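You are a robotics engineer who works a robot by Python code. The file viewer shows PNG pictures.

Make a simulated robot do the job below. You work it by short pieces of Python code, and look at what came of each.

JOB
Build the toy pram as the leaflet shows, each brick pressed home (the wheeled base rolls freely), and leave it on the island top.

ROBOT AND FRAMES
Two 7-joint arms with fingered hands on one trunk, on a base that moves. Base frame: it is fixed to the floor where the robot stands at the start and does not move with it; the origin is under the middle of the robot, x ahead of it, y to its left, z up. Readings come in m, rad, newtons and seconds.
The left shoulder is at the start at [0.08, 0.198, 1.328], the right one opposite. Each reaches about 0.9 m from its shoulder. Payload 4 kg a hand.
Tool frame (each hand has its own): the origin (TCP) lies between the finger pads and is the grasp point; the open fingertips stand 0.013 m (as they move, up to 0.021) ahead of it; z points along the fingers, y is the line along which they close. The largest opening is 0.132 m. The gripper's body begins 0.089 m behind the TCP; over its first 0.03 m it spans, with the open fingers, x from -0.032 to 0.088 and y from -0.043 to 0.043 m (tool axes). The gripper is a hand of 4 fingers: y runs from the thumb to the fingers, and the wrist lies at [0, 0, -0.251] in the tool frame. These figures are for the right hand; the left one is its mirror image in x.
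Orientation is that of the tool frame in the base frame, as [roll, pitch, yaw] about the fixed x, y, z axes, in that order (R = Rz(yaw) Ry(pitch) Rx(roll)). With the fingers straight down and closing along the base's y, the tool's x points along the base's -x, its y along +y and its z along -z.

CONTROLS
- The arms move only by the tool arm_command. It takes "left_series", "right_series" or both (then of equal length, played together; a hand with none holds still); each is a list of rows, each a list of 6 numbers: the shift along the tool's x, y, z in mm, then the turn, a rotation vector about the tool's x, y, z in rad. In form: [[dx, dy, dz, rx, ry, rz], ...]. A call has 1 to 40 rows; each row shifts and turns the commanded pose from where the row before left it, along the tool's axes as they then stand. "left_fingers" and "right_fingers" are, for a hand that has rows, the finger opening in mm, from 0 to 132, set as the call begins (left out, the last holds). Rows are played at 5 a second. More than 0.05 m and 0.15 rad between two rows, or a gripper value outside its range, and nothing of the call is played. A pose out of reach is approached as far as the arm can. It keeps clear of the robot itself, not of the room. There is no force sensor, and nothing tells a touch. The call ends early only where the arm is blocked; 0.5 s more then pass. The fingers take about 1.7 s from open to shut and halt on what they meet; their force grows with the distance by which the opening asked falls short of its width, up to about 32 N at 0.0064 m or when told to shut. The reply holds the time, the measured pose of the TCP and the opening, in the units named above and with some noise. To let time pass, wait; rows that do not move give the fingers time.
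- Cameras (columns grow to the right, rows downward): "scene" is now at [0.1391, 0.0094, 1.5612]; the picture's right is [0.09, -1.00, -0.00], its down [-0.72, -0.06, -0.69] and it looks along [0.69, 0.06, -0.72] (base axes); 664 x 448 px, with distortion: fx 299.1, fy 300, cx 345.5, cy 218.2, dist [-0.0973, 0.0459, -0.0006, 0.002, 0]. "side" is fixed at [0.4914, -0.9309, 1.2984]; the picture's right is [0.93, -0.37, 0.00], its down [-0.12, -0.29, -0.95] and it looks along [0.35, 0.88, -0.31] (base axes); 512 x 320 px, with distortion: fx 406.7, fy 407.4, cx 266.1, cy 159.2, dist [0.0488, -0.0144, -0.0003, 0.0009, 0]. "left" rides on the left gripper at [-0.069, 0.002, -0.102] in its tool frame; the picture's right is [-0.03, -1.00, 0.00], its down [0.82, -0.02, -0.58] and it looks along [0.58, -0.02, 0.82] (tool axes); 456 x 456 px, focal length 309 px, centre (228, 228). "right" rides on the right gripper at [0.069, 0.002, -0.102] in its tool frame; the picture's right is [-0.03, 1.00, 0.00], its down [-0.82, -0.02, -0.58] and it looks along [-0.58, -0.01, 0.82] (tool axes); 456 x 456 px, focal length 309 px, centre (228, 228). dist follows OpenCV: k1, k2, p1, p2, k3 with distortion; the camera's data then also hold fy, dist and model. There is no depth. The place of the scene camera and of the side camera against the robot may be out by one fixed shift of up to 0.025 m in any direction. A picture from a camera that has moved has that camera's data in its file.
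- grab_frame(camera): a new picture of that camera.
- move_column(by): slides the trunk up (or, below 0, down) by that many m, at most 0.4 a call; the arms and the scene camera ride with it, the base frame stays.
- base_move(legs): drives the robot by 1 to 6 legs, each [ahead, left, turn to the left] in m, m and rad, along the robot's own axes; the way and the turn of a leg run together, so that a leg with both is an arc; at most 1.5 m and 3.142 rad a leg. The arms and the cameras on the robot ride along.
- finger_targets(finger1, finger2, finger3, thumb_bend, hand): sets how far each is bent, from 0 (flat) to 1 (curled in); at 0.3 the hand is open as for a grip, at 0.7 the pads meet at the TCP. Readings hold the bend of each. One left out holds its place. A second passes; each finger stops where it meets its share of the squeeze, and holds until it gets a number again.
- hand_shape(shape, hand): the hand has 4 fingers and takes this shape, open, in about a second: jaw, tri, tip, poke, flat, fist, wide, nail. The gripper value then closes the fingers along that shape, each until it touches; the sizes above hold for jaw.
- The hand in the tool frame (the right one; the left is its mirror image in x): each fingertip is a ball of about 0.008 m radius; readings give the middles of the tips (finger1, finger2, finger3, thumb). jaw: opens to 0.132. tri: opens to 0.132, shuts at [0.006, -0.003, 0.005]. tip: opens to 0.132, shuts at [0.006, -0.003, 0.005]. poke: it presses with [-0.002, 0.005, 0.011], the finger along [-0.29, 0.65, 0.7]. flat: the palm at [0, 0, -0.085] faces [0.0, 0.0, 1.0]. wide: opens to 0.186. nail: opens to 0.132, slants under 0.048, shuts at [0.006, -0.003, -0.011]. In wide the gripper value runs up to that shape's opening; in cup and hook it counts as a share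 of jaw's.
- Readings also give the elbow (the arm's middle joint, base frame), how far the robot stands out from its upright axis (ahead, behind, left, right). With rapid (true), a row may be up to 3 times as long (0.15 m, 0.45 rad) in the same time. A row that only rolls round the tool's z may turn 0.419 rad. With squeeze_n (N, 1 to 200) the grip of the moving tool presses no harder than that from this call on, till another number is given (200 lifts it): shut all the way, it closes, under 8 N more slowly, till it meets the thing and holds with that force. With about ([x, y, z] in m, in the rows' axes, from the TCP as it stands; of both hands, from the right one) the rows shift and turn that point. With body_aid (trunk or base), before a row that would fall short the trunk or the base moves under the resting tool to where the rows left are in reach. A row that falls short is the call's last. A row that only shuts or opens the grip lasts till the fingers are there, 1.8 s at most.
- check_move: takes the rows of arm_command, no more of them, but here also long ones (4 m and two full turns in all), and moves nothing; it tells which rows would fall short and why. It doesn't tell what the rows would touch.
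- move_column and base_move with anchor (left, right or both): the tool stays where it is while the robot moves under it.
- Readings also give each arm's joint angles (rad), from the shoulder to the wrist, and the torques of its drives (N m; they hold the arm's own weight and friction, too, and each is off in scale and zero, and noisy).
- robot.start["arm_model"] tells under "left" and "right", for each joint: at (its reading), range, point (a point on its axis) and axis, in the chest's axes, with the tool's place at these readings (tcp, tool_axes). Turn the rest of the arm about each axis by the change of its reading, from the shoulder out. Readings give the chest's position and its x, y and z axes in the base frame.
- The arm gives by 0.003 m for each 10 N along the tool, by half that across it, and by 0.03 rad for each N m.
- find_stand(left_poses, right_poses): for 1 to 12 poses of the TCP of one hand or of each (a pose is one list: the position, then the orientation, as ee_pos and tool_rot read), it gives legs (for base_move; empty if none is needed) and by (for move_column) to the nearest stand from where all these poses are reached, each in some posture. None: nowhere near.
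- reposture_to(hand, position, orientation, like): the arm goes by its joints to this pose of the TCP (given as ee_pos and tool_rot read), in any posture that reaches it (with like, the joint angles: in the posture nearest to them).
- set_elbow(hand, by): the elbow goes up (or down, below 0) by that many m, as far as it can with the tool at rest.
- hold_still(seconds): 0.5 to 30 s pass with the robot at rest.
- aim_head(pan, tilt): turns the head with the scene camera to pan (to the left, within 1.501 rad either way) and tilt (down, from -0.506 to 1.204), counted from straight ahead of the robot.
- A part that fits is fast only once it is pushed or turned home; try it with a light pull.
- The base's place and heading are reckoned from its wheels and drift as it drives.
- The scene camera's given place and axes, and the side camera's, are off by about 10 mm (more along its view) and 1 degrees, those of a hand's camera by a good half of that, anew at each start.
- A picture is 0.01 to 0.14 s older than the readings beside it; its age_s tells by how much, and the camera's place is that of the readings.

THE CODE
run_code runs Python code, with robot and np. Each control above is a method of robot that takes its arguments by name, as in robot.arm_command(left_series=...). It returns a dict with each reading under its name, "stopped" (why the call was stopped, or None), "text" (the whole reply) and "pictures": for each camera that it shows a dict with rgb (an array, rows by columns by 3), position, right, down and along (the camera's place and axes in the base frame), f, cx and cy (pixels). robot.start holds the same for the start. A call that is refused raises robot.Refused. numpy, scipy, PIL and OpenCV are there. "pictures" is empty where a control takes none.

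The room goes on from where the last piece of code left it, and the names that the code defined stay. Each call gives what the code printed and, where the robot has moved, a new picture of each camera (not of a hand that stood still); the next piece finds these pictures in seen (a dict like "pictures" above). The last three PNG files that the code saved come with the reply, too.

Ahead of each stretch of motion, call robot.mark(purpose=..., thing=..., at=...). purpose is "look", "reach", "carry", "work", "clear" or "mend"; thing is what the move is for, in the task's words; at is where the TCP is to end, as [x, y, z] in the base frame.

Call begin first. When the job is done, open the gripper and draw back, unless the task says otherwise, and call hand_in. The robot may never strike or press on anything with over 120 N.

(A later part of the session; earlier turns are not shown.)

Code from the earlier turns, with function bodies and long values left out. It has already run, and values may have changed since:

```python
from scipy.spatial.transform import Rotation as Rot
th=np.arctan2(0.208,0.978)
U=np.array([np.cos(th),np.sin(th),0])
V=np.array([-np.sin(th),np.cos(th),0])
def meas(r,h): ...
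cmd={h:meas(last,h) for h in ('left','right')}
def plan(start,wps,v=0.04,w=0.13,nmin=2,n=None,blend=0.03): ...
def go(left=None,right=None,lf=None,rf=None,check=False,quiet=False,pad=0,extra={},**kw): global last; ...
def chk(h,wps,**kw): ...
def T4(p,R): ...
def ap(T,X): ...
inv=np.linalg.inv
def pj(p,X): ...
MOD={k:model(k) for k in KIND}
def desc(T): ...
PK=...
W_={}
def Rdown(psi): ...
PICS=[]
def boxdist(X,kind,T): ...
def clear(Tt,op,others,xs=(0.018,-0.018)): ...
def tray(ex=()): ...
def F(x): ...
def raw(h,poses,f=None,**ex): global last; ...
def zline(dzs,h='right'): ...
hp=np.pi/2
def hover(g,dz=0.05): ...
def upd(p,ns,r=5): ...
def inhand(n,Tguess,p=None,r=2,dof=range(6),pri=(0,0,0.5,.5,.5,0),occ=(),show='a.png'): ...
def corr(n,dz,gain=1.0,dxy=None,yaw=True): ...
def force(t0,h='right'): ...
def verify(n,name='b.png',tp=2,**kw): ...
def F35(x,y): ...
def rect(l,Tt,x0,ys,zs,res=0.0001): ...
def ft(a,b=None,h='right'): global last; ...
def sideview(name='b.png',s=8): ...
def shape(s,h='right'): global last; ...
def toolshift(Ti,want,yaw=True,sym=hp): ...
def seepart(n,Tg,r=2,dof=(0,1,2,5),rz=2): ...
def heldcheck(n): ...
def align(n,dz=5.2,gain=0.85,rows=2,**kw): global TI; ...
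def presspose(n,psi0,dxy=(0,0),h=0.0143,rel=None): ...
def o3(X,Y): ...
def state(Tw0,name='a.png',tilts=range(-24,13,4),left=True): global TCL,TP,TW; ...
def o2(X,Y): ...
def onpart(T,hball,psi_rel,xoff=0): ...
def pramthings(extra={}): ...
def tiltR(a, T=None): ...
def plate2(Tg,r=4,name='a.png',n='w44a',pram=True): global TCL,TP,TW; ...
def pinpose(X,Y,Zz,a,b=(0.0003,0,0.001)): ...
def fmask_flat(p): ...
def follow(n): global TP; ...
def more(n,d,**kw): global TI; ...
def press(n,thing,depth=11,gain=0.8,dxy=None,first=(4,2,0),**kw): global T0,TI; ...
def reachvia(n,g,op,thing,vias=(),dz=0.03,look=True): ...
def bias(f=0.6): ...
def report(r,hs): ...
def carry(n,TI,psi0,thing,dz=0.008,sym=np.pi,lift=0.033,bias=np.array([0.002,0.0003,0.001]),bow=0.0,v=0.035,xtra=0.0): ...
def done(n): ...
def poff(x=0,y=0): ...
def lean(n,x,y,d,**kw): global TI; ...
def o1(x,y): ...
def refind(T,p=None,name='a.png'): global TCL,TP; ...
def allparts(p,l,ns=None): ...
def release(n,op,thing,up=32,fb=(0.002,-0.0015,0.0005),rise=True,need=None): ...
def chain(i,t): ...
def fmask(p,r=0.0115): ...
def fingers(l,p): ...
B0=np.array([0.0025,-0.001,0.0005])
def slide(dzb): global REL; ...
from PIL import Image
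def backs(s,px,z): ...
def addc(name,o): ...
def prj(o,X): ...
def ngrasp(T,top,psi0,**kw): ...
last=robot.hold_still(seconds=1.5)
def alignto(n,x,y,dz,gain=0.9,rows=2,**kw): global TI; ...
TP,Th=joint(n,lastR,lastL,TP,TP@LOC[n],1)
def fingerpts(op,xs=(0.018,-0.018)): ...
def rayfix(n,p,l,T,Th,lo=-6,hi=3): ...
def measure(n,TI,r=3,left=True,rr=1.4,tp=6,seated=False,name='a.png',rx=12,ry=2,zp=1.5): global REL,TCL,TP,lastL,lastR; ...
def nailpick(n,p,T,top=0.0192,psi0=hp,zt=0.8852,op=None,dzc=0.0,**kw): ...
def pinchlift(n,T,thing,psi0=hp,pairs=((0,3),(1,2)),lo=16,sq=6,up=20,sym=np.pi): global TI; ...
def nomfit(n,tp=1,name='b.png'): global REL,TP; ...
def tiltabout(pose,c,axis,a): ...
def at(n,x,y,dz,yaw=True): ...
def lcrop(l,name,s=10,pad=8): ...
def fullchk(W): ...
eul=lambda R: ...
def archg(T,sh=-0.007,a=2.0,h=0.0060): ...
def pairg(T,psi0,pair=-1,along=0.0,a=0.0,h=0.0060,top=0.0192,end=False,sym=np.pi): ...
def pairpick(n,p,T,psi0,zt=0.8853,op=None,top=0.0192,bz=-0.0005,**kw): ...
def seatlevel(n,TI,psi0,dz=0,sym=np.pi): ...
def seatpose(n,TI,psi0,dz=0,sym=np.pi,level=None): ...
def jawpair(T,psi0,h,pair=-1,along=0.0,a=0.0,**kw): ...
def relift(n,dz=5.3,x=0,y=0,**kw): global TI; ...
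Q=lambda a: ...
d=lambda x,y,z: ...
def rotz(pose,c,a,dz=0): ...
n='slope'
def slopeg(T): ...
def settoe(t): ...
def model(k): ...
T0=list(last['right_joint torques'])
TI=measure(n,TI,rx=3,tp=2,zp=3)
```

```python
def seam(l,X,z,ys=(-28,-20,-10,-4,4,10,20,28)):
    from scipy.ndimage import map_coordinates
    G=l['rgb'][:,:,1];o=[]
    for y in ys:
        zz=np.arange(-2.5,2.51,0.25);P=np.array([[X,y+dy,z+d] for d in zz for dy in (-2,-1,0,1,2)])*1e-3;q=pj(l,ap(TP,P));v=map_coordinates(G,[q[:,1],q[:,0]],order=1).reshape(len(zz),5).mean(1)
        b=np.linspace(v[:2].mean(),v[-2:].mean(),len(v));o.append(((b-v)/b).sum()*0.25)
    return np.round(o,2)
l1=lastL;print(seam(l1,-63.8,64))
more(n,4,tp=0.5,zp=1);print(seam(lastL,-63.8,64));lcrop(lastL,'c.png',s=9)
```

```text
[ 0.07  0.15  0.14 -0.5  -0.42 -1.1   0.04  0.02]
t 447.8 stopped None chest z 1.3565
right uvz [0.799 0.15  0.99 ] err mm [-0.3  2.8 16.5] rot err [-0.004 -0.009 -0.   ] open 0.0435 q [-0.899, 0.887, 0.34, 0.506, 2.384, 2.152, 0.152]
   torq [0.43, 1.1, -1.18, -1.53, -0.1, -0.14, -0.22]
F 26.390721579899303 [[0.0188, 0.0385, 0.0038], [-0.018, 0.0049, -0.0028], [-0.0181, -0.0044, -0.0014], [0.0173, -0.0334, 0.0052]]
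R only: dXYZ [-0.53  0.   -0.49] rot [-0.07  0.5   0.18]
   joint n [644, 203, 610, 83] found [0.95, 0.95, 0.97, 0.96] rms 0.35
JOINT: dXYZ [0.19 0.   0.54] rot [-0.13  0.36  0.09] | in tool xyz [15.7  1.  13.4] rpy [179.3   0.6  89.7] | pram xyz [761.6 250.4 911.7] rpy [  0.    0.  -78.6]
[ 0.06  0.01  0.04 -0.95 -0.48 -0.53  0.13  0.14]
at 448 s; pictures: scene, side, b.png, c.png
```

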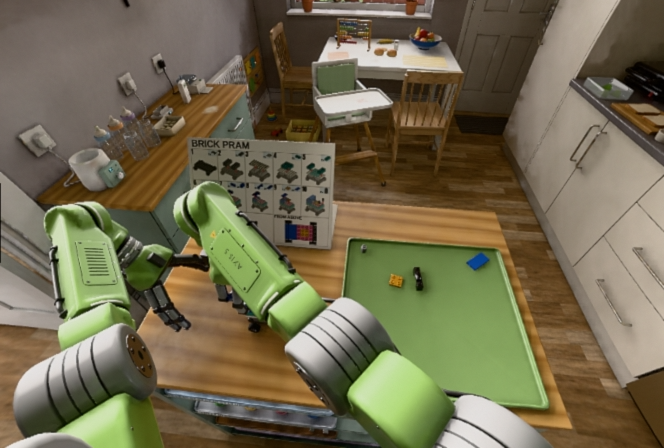

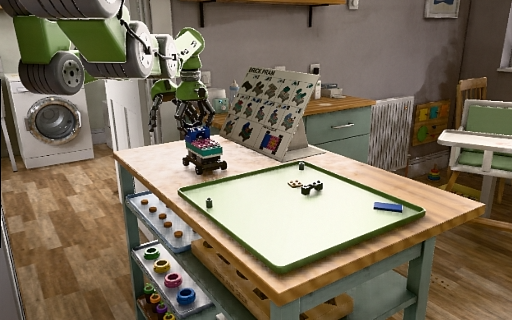

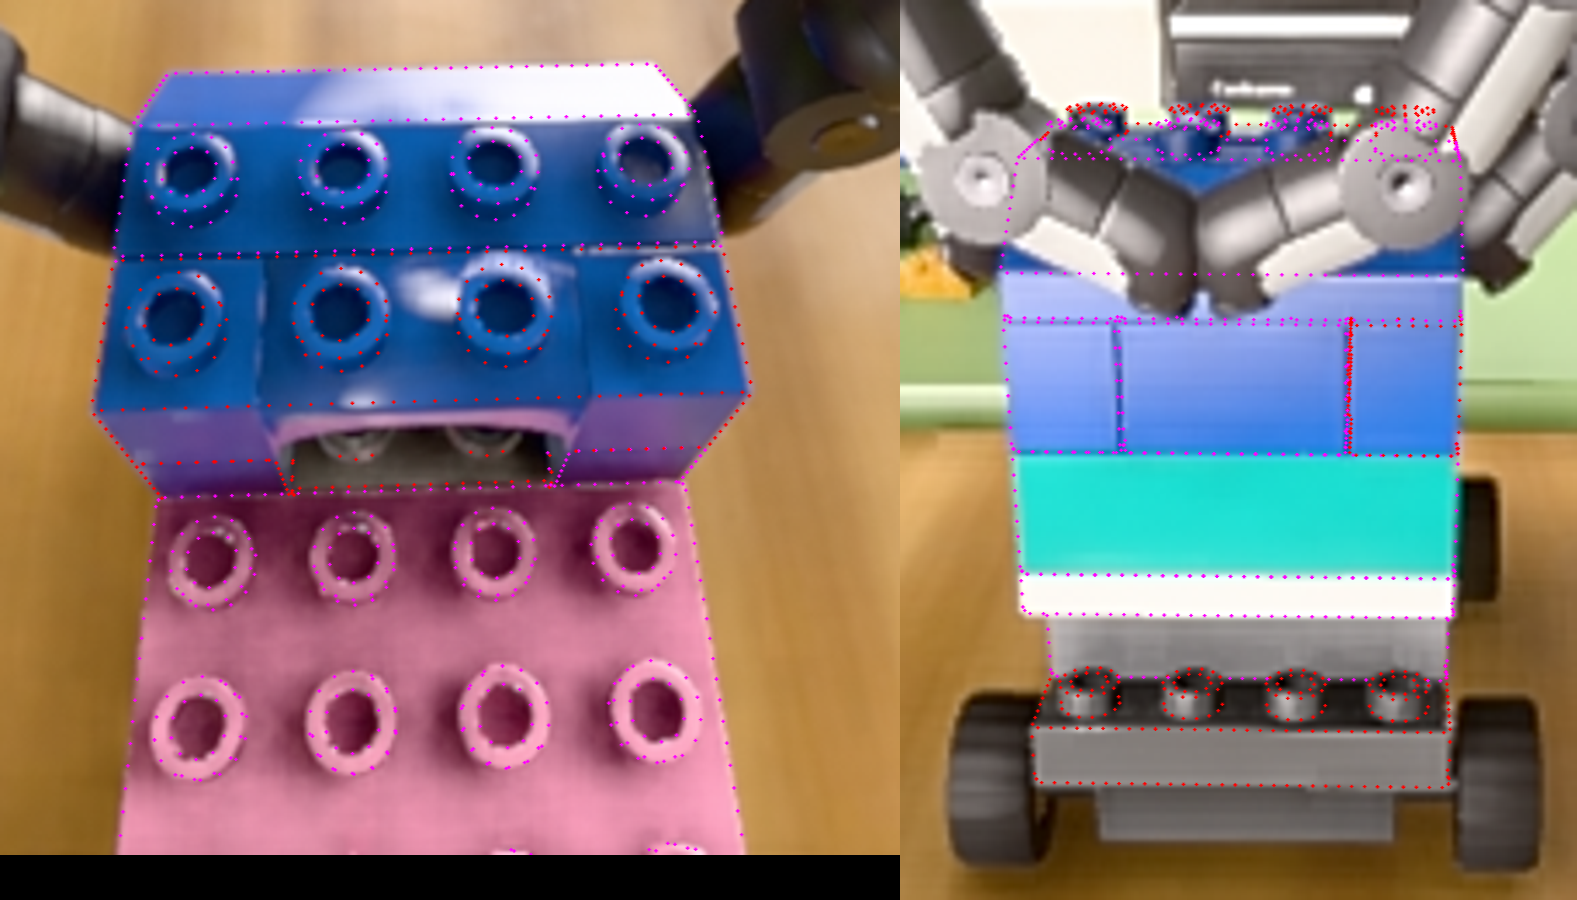

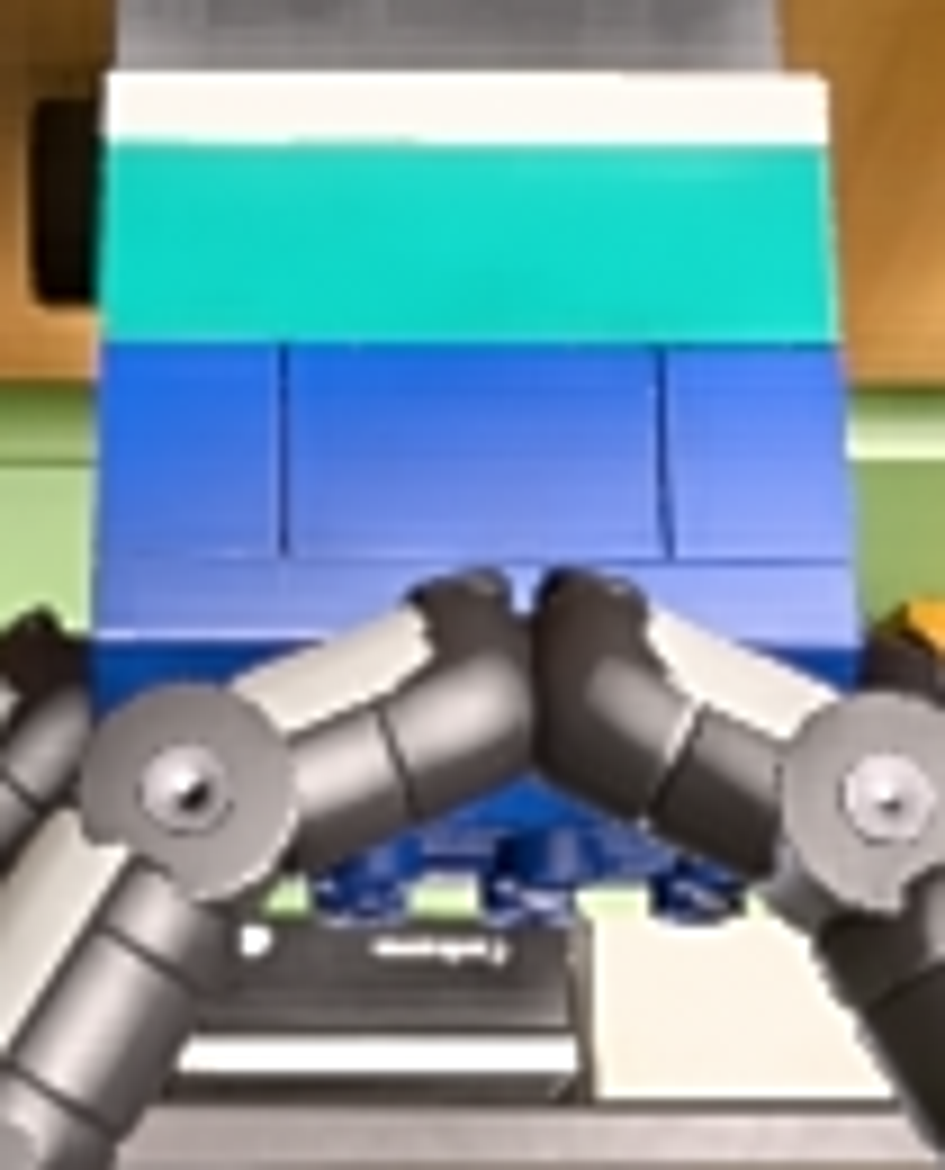

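```python
def unload(thing,up,fb=(0.001,-0.0015,0.0018)):
    p,R=cmd['right'];pm=meas(last,'right')[0];t=pm+np.array(fb);robot.mark(purpose='clear',thing=thing,at=F(pm+[0,0,up*1e-3]))
    raw('right',[(p+(t-p)*f,R) for f in (0.35,0.7,1.0)])
unload('blue slope',30);shape('nail')
if np.abs(np.array(last['right_fingertips'])[:,1]).min()>0.055:
    raw('right',plan(cmd['right'],zline([24]),v=0.014));verify(n,rx=6,tp=1,name='a.png');nomfit(n);print(seam(lastL,-63.8,64))
```

```text
t 448.8 stopped None chest z 1.3549
right uvz [0.799 0.149 0.993] err mm [-0.5  0.3  1.1] rot err [-0.008 -0.002  0.001] open 0.0437 q [-0.897, 0.869, 0.368, 0.511, 2.37, 2.183, 0.131]
   torq [1.64, 12.66, 14.82, 4.73, -0.52, -0.18, -0.21]
t 449.7 None nail [[0.0186, 0.073, 0.0061], [-0.0178, 0.0692, 0.0073], [-0.0188, -0.0688, 0.0068], [0.0181, -0.0712, 0.0057]] [0.31, 0.33, 0.33, 0.34] 0.1198 z 0.9901
t 451.1 stopped None chest z 1.3557
right uvz [0.799 0.151 1.014] err mm [-1.   2.6 -1.8] rot err [-0.004 -0.002  0.003] open 0.1313 q [-0.899, 0.859, 0.431, 0.506, 2.327, 2.253, 0.084]
   torq [0.9, 13.98, 16.51, 5.07, -0.17, 0.1, -0.02]
R only: dXYZ [-0.36  0.07 -0.14] rot [-0.02  0.64 -0.11]
   joint n [646, 263, 677, 240] found [0.95, 0.92, 0.97, 0.97] rms 0.37
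JOINT: dXYZ [-0.14  0.04 -0.04] rot [ 0.02  1.7  -0.05] | in tool xyz [15.8  1.  38.2] rpy [178.1   0.1  90.1] | pram xyz [761.7 250.9 911.5] rpy [  0.    0.  -78.6]
   joint n [646, 263, 675, 241] found [0.95, 0.94, 0.98, 0.97] rms 0.37
from nominal: dXYZ [-0.06  0.07  0.16] rot [-0.01  1.1  -0.18]
[0.2  0.05 0.04 0.01 0.08 0.11 0.13 0.12]
at 451 s; pictures: scene, right, side, a.png, b.png
```

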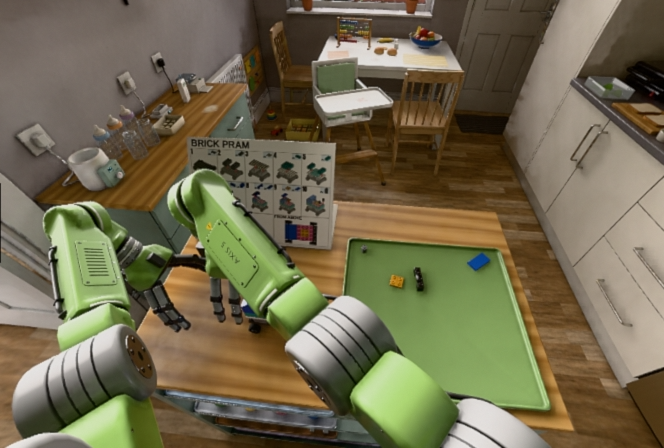

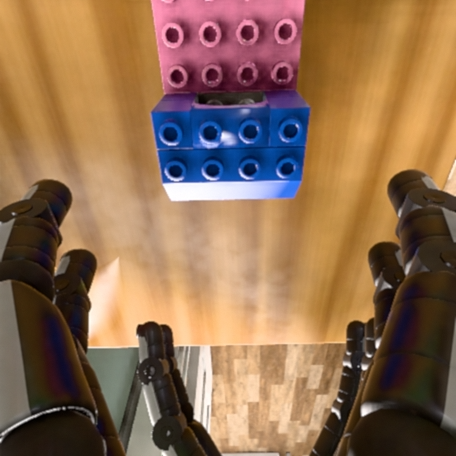

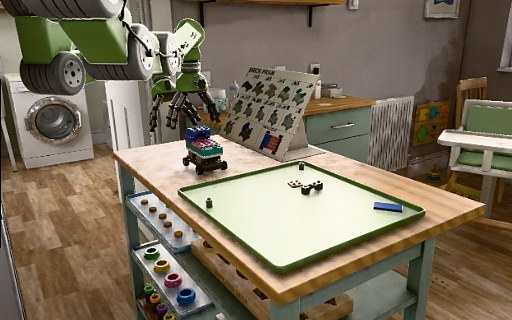

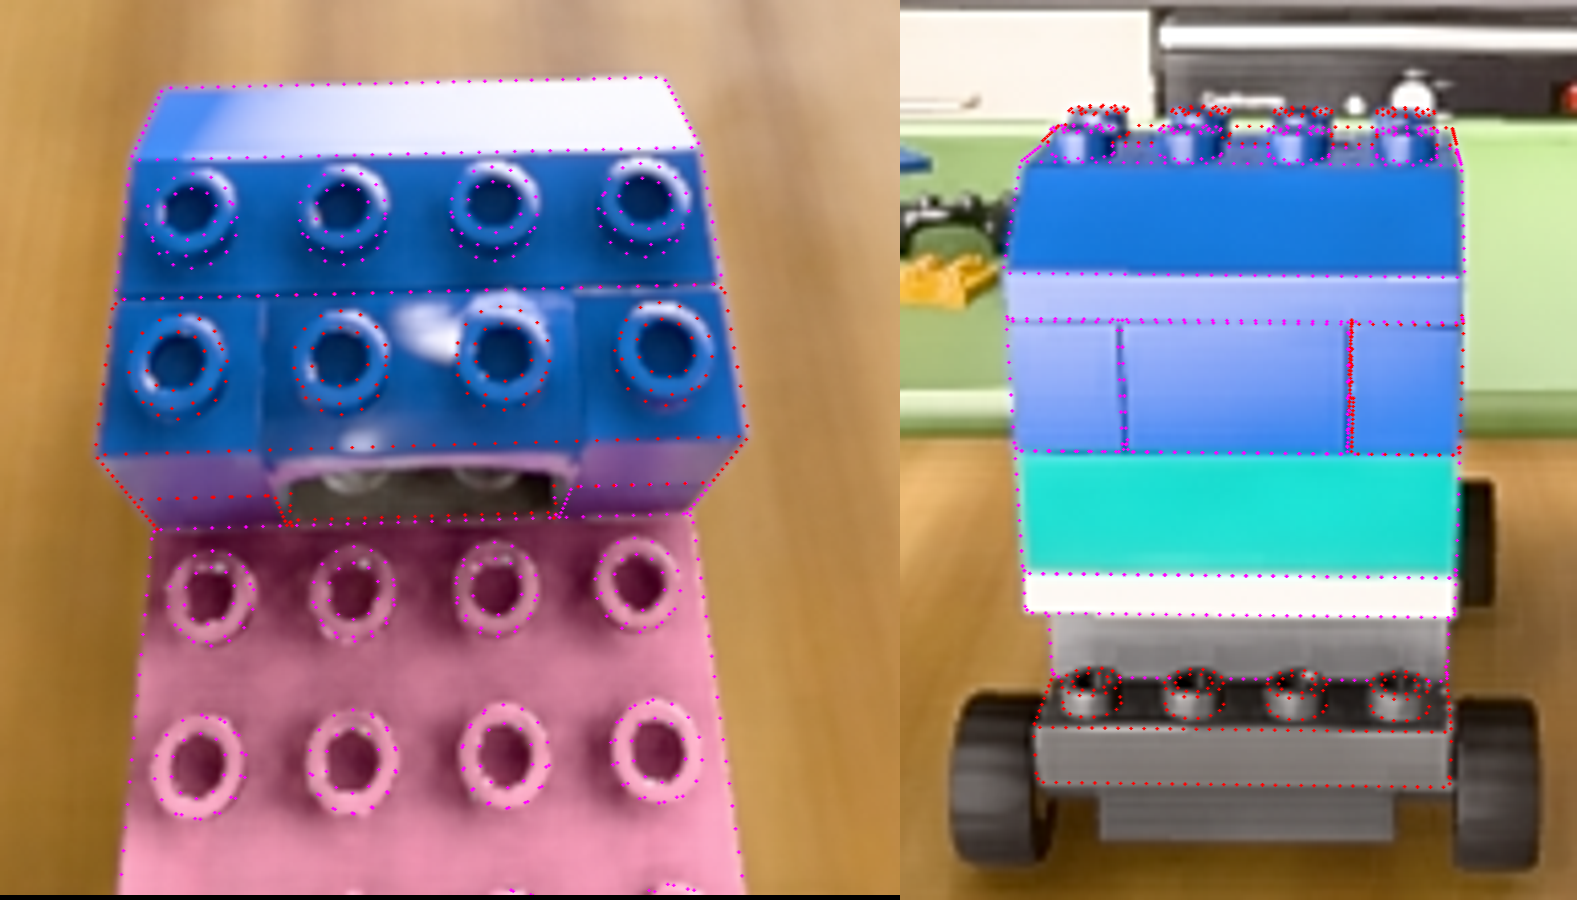

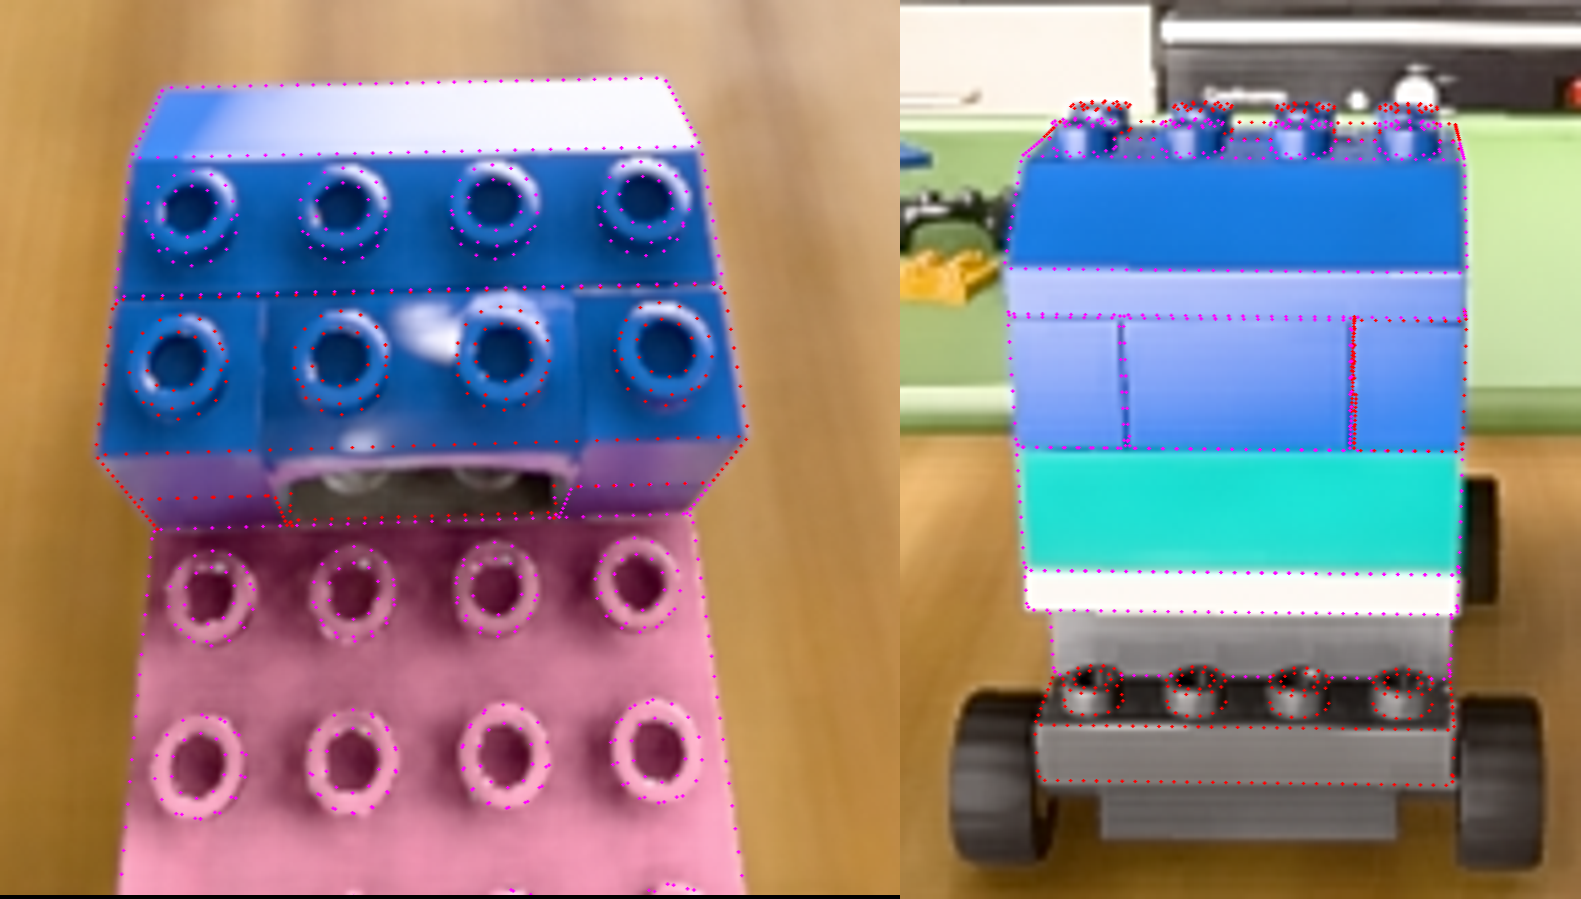

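```python
done('slope');n='yel'
def yelg(T): return pairg(T,np.radians(78),pair=1,h=0.0076,top=0.0064,sym=hp)
g=yelg(W_[n]);TIg=inv(T4(*g))@W_[n];print(g[0]@U,g[0]@V,g[0][2],np.degrees(np.arctan2(-g[1][1,0],-g[1][0,0])-th),desc(TIg),clear(T4(*g),0.02,tray([n])))
t=seatpose(n,TIg,-hp,0,hp);print('seat',t[0]@U,t[0]@V,t[0][2],np.degrees(np.arctan2(-t[1][1,0],-t[1][0,0])-th),clear(T4(*t),0.016,pramthings()))
mid=(0.84*U-0.05*V+[0,0,1.0],Rdown(0))
print(fullchk([mid,hover(t,0.03),hover(t,-0.01)])[:300])
print([ (j['range']) for j in robot.start['arm_model']['right']['joints']] if 'joints' in robot.start['arm_model']['right'] else robot.start['arm_model']['right'].keys())
g2=pairg(W_[n],np.radians(-12),pair=-1,h=0.0076,top=0.0064,sym=hp);print('alt',clear(T4(*g2),0.02,tray([n])))
for ps in (128,-52):
    gt=pairg(W_['tile'],np.radians(ps),pair=0,h=0.001,top=0.0064);print(ps,gt[0][2],fullchk([(0.85*U-0.06*V+[0,0,1.01],Rdown(np.radians((ps+90)/2))),hover(gt,0.02),gt])[:200])
```

```text
built ['base', 'greyA', 'greyB', 'w44a', 'w44b', 'tealD', 'tealB', 'tealA', 'tealC', 'pink', 'w22', 'b13a', 'b13b', 'b12', 'barch', 'slope']
0.9286709725038559 -0.1863515070175517 0.8879121819388435 77.6346412053205 xyz [18.  0.  3.] rpy [180.   0.  -0.] [(29.8, 'karch'), (64.3, 'cylA'), (184.6, 'tile')]
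seat 0.7968857651521021 0.053022031856734715 0.9656176279478524 -90.62887105528999 [(4.4, 'pink'), (9.3, 'tealC'), (10.1, 'tealB')]
every row is in reach
right fingertips at the last pose, as now bent (base frame): [[0.836, 0.251, 0.95], [0.843, 0.215, 0.95], [0.698, 0.186, 0.95], [0.691, 0.222, 0.95]]
dict_keys(['at', 'range', 'point', 'axis', 'slides', 'tcp', 'tool_axes'])
alt [(3.6, 'karch'), (78.9, 'cylA'), (166.9, 'tile')]
128 0.8813121819388434 every row is in reach
right fingertips at the last pose, as now bent (base frame): [[1.047, -0.288, 0.877], [1.019, -0.265, 0.877], [1.113, -0.151, 0.877], [1.142, -0.174, 0.877]]
-52 0.8813121819388434 every row is in reach
right fingertips at the last pose, as now bent (base frame): [[1.113, -0.151, 0.876], [1.141, -0.174, 0.876], [1.046, -0.288, 0.876], [1.018, -0.265, 0.876]]
at 451 s; pictures: scene, side
```

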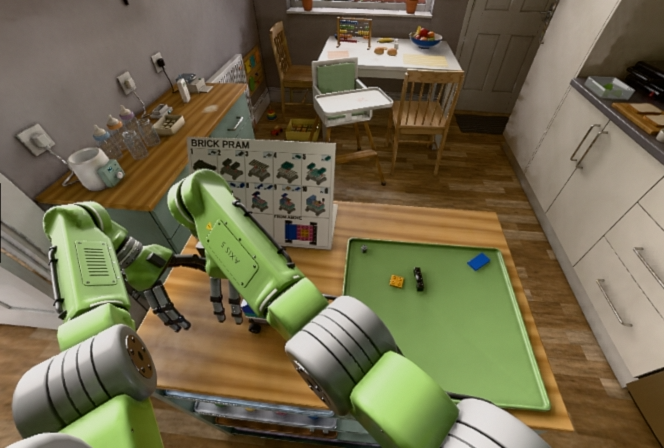

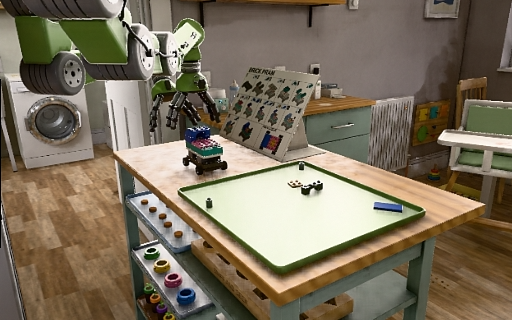

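```python
print(robot.start['arm_model']['right']['range'])
via=(0.83*U+0.04*V+np.array([0,0,1.022]),Rdown(np.radians(86)))
res=reachvia(n,g,20,'yellow plate',[via],dz=0.018)
```

```text
[[-1.8675, 1.8675], [-1.15192, 2.16421], [-0.45379, 1.65806], [0.03491, 2.56563], [-2.86234, 2.86234], [-2.86234, 2.86234], [-3.00197, 3.00197]]
(12, 'every row is in reach')
path clear (15.4, 'yel')
t 454.6 stopped None chest z 1.3525
right uvz [ 0.926 -0.186  0.905] err mm [-2.2 -0.  -0.5] rot err [-0.006 -0.001  0.001] open 0.0193 q [-0.269, 0.375, 0.63, 0.754, 2.365, 2.194, -0.304]
yel xyz [946.   -5.7 886.2] rpy [  0.    0.  -90.4] n 187 rms 0.44 found 0.97
 was xyz [947.   -7.1 884.9] rpy [  0.    0.  -90.4]
at 455 s; pictures: scene, right, side, a.png
```

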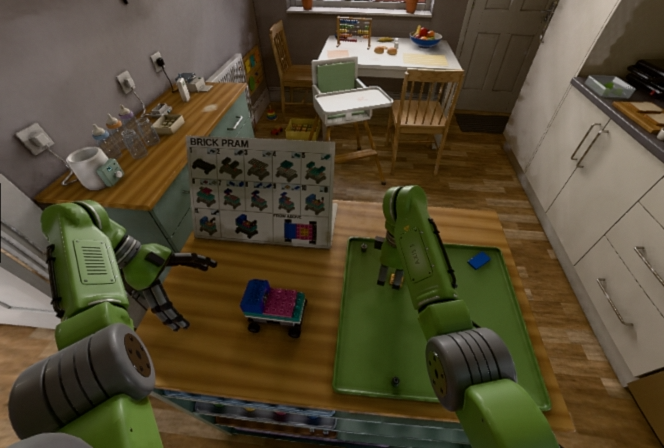

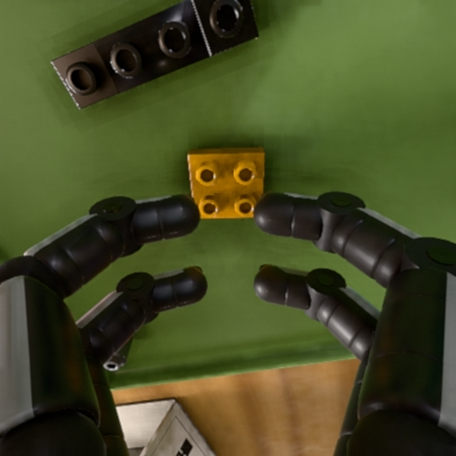

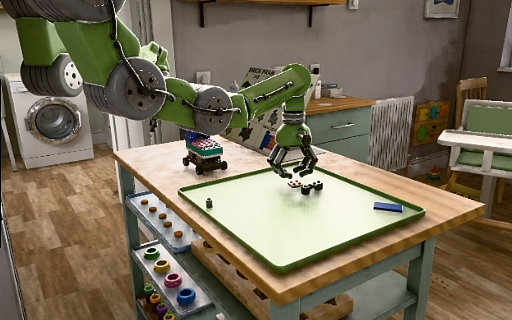

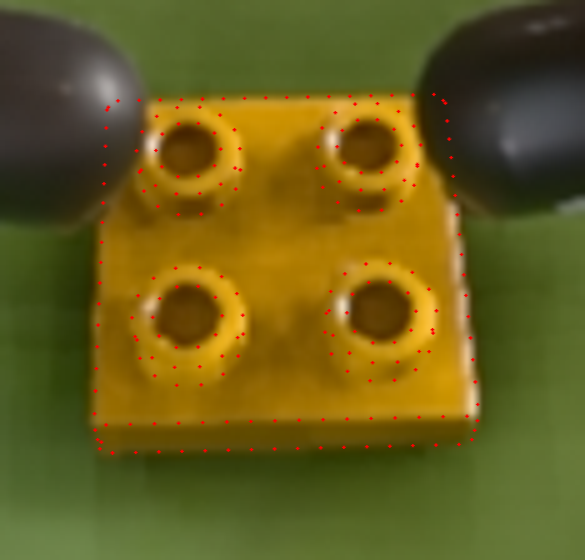

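```python
p,T=res;upd(p,['karch'],r=4)
p,T=pairpick(n,p,T,np.radians(78),zt=0.8852,op=None,top=0.0064,bz=0.0,pair=1,h=0.0076,sym=hp)
```

```text
karch xyz [966.8 -60.1 884.9] rpy [ 0.   0.  17.5] n 200 rms 0.45 found 0.79
   was xyz [967.5 -62.1 884.9] rpy [ 0.   0.  16.7]
yel xyz [946.1  -5.3 885.2] rpy [  0.    0.  -90.4] n 181 rms 0.51 found 0.96
[(29.1, 'karch'), (62.7, 'cylA'), (186.3, 'tile')] (2, 'every row is in reach')
t 455.7 stopped None chest z 1.3466
right uvz [ 0.929 -0.184  0.887] err mm [-1.5  0.7 -0.7] rot err [-0.005 -0.002  0.   ] open 0.0195 q [-0.271, 0.403, 0.564, 0.77, 2.386, 2.155, -0.278]
yel xyz [946.4  -4.9 885.2] rpy [  0.    0.  -90.4] n 167 rms 0.45 found 0.98
  in tool xyz [18.3  0.   2.4] rpy [179.9  -0.3   0. ] 0.0195
yel xyz [946.4  -4.9 885.2] rpy [  0.    0.  -90.4] n 167 rms 0.45 found 0.98
floor based in tool xyz [18.3  0.   2.4] rpy [179.9  -0.3   0. ]
tip over top: free [8.162 5.979 6.637 6.824] floor [8.166 5.982 6.641 6.827]
at 456 s; pictures: scene, right, side, a.png
```

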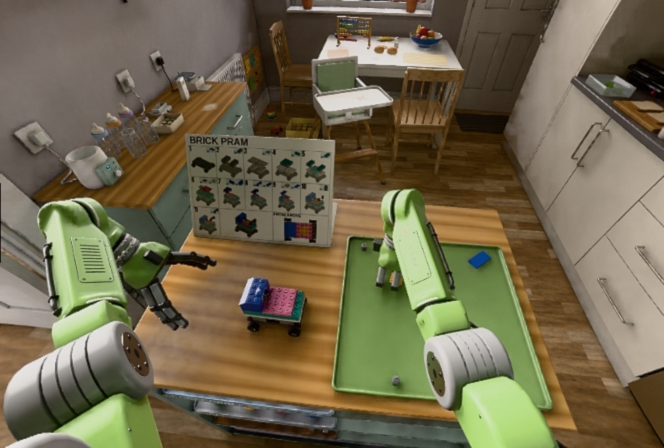

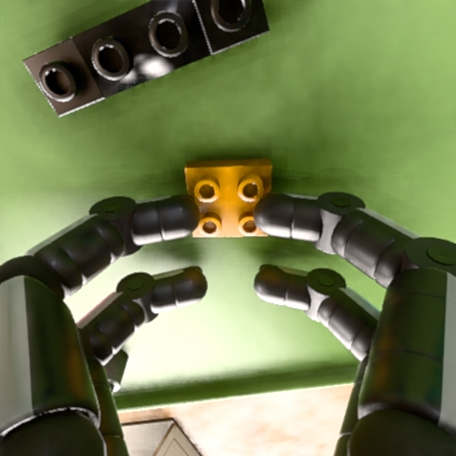

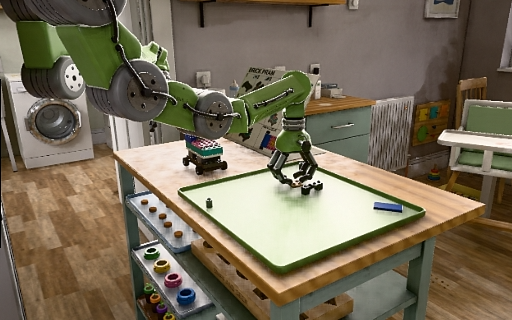

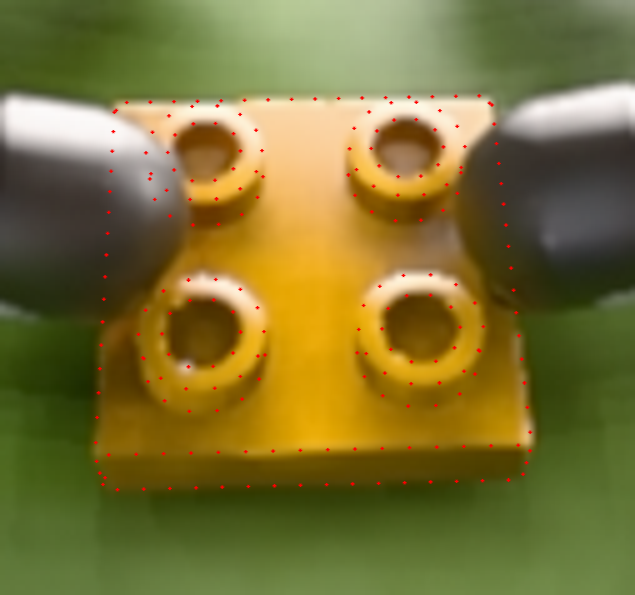

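```python
if pinchlift(n,T,'yellow plate',psi0=-hp,pairs=((0,3),),lo=29,sq=5,up=10,sym=hp):
    pa=PICS[-1];last=robot.hold_still(seconds=1.5);print(last['right_fingertips'])
    p,TI=inhand(n,T4(*meas(last,'right'))@TI,pri=(0,0,.3,.3,.3,0))
    ims=[np.clip((q['rgb'][145:255,175:285]/255)**0.8*255,0,255).astype(np.uint8) for q in (PICS[-3],pa,p)]
    Image.fromarray(np.hstack(ims)).resize((1650,550),Image.BICUBIC).save('b.png')
```

```text
t 456.4 stopped None chest z 1.3465
right uvz [ 0.929 -0.184  0.887] err mm [-1.3  0.8 -1. ] rot err [-0.008  0.001  0.001] open 0.0136 q [-0.271, 0.405, 0.562, 0.768, 2.388, 2.155, -0.278]
[[0.0184, 0.0164, -0.0122], [-0.0188, 0.0112, -0.0112], [-0.0176, -0.0109, -0.0106], [0.0191, -0.0157, -0.0114]] [0.7, 0.73, 0.73, 0.55]
held yel xyz [946.7  -5.  884.9] rpy [  0.1  -0.5 -90.5] n 159 rms 0.46 found 0.97
  in tool xyz [18.5 -0.   2.4] rpy [-179.9    0.     0.2]
t 457.5 stopped None chest z 1.3465
right uvz [ 0.93  -0.185  0.896] err mm [ 0.4 -0.3 -2.5] rot err [-0.004  0.001  0.001] open 0.007 q [-0.271, 0.398, 0.586, 0.77, 2.368, 2.187, -0.297]
   torq [1.29, 11.6, 15.98, 4.88, -0.36, 0.29, -0.15]
[[0.0186, 0.016, -0.0099], [-0.0175, 0.006, -0.0124], [-0.0178, -0.0057, -0.0119], [0.0193, -0.0149, -0.0101]]
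held yel xyz [948.5  -6.1 891.4] rpy [  0.    0.1 -91.1] n 153 rms 0.43 found 0.99
  in tool xyz [18.5 -0.2  4.4] rpy [-179.9   -0.3    0.8]
[[0.0186, 0.016, -0.0099], [-0.0175, 0.006, -0.0124], [-0.0178, -0.0057, -0.0119], [0.0193, -0.0149, -0.0101]]
held yel xyz [948.7  -6.1 891.5] rpy [ -0.    0.2 -91.1] n 153 rms 0.41 found 0.99
  in tool xyz [18.4 -0.2  4.4] rpy [-180.    -0.4    0.8]
at 459 s; pictures: scene, right, side, a.png, b.png
```

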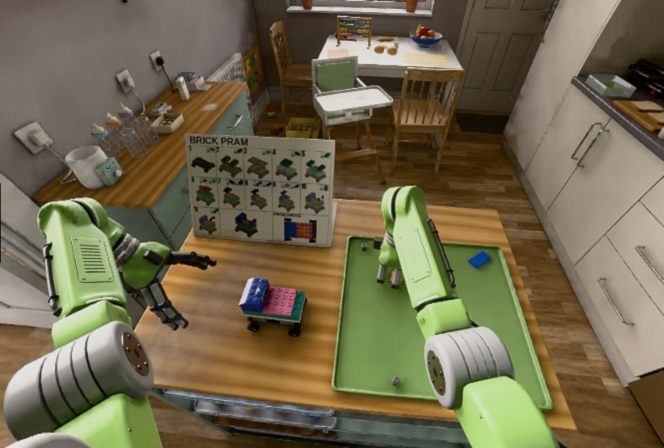

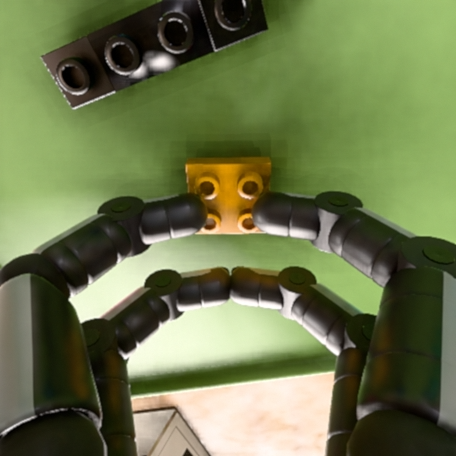

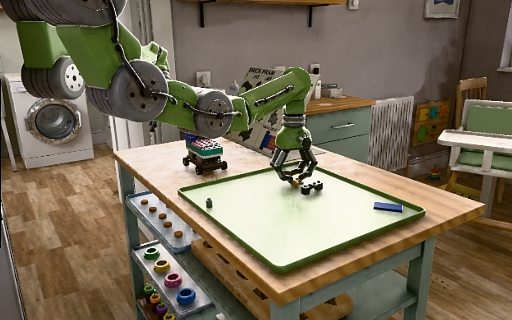

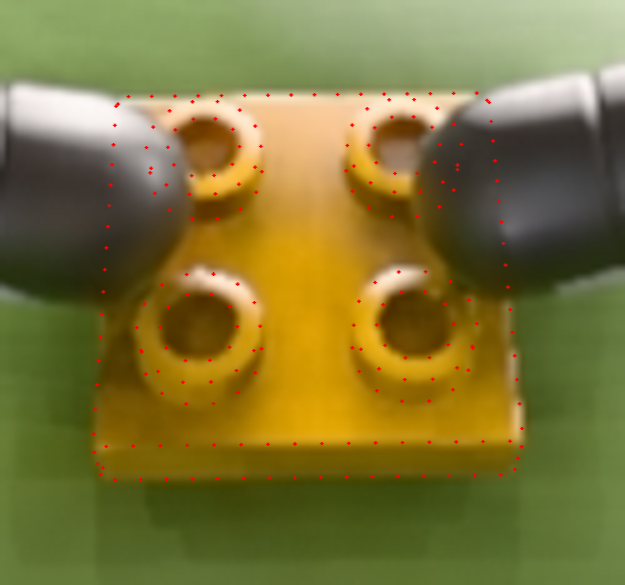

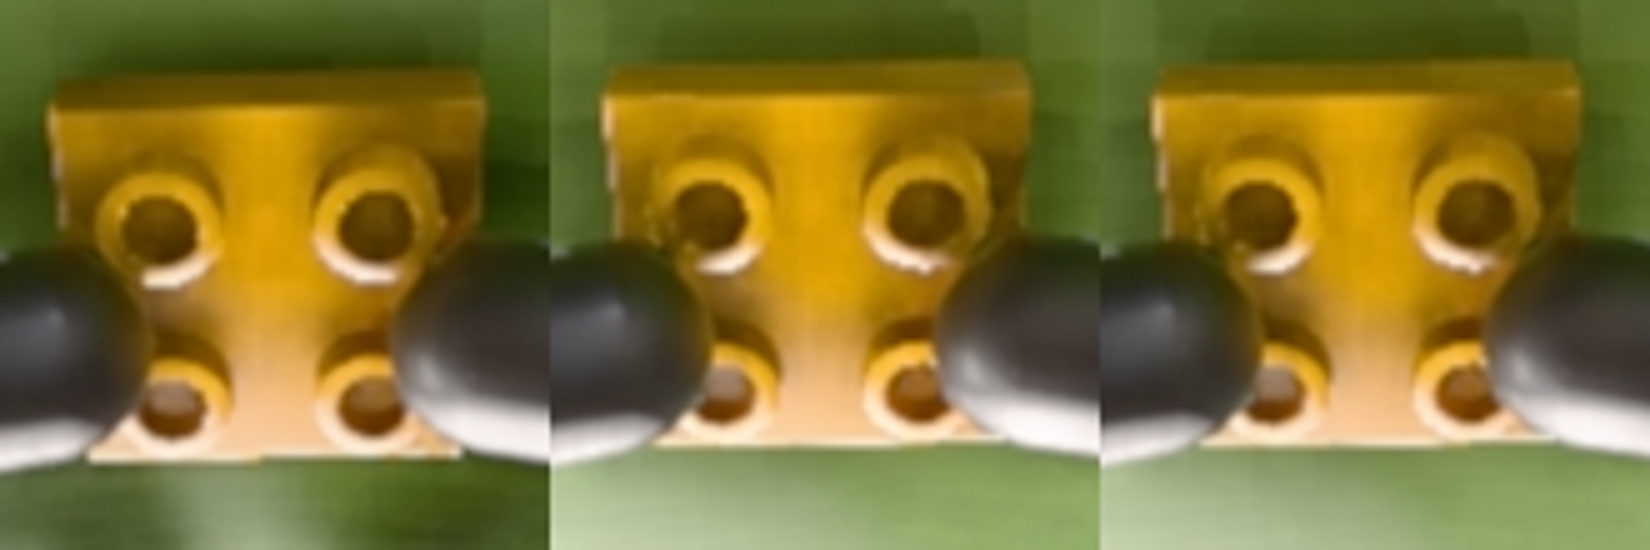

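```python
def carry2(n,TI,psi0,thing,dz,sym=np.pi,bias=B0,zc=0.99,z1=0.925,back=0.075,bow=0.0,v=0.035):
    t=seatpose(n,TI,psi0,dz,sym);t=(t[0]+bias,t[1]);p0,R0=cmd['right']
    ps0=np.arctan2(-R0[1,0],-R0[0,0]);ps1=np.arctan2(-t[1][1,0],-t[1][0,0]);d=(ps1-th+np.pi)%(2*np.pi)-((ps0-th+np.pi)%(2*np.pi))
    Rf=lambda f:Rot.from_euler('z',d*f).as_matrix()@R0
    a=np.r_[t[0][:2],zc]-V*back;m=(np.r_[p0[:2],max(z1,p0[2])]+a)/2+U*bow
    W=([(np.r_[p0[:2],z1],R0)] if z1>p0[2]+0.003 else [])+[(m,Rf(0.5)),(a,t[1]),(np.r_[t[0][:2],max(zc-0.004,t[0][2]+0.008)],t[1]),t]
    c=chk('right',W,v=v,blend=0.015);pl=plan(cmd['right'],W,n=40,v=v,blend=0.015)
    ob={**tray([n]),**pramthings()};cl=min(clear(T4(*q),0.016,ob)[0] for q in pl)
    C=np.array([[x,y,0] for x in np.linspace(-1,1,5) for y in np.linspace(-1,1,5)])*np.abs(MOD[PK[n]]['X']).max(0)
    cp=min(min(float(boxdist(ap(T4(*q)@TI,C),k,T_).min()) for k,T_ in ob.values()) for q in pl);print(c,'finger clear',cl,'part clear %.1f'%(cp*1000))
    if 'every row' not in c[1] or cl[0]<2 or cp<0.001: return False
    robot.mark(purpose='carry',thing=thing,at=F(t[0]-[0,0,dz]));go(right=W,v=v,blend=0.015);return True
if carry2(n,TI,-hp,'yellow plate',0.008,hp,bias=poff(0,-1),zc=0.988):
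    print(last['right_fingertips']);TI=measure(n,TI,tp=1,rx=6,zp=3,left=False)
```

```text
(28, 'every row is in reach') finger clear (12.9, 'pink') part clear 4.7
t 465.0 stopped None chest z 1.3521
right uvz [0.799 0.051 0.972] err mm [ 0.4  0.4 -3.2] rot err [-0.005  0.003 -0.001] open 0.007 q [-0.778, 0.569, 0.297, 1.141, 1.998, 2.691, 2.763]
[[0.0186, 0.016, -0.0099], [-0.0175, 0.006, -0.0124], [-0.0178, -0.0057, -0.0119], [0.0193, -0.0149, -0.0101]]
R only: dXYZ [-1.82  3.58  4.76] rot [-0.24 -0.28  0.41]
   joint n [822, 144] found [0.96, 0.96] rms 0.29
JOINT: dXYZ [-1.75  3.57  4.57] rot [-0.24 -0.2   0.38] | in tool xyz [18.3  0.1  5. ] rpy [-180.     0.     0.4] | pram xyz [760.7 247.7 911.6] rpy [  0.    0.  -78.7]
at 466 s; pictures: scene, right, side, a.png
```

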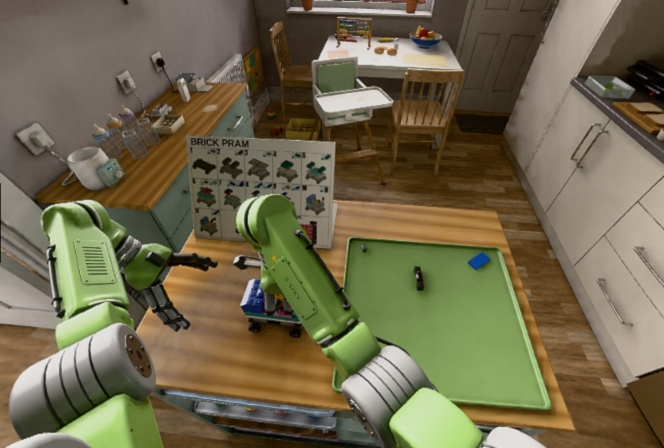

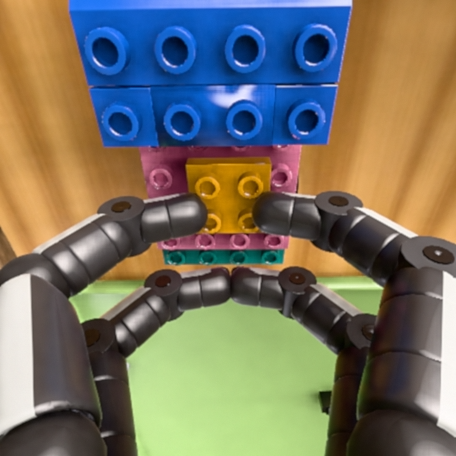

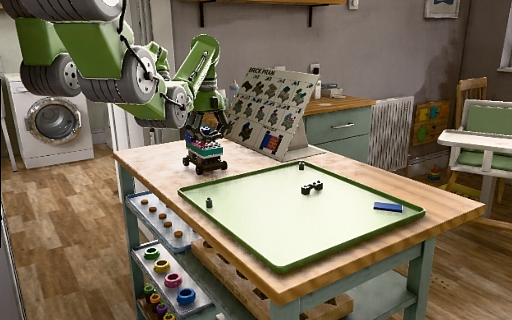

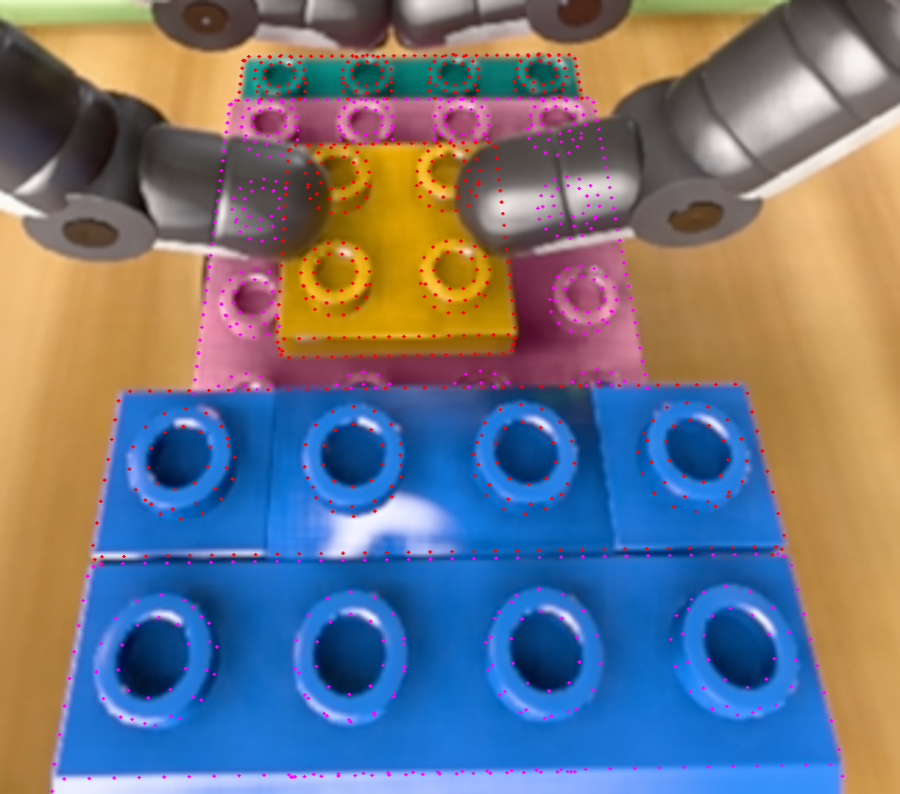

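```python
raw('right',[at(n,-1.5,3.2,5.8),at(n,0.1,0.2,5.8)]);print(last['right_fingertips']);TI=measure(n,TI,tp=1,rx=3,zp=3,left=False)
```

```text
t 466.5 stopped None chest z 1.3521
right uvz [0.795 0.051 0.974] err mm [-0.4  1.6 -2.9] rot err [-0.003  0.003 -0.002] open 0.0069 q [-0.782, 0.548, 0.318, 1.15, 1.977, 2.717, 2.751]
   torq [0.65, 11.65, 15.13, 4.93, -0.16, 0.17, -0.04]
[[0.0186, 0.016, -0.0099], [-0.0175, 0.006, -0.0124], [-0.0178, -0.0057, -0.0119], [0.0193, -0.0149, -0.0101]]
R only: dXYZ [-0.37  0.09  5.05] rot [-0.19 -0.11 -0.2 ]
   joint n [769, 144] found [0.95, 0.96] rms 0.30
JOINT: dXYZ [-0.37  0.1   5.04] rot [-0.15 -0.13 -0.19] | in tool xyz [18.4  0.1  5. ] rpy [179.9  -0.    0.5] | pram xyz [760.1 248.5 912.6] rpy [  0.    0.  -78.6]
at 467 s; pictures: scene, right, side, a.png
```

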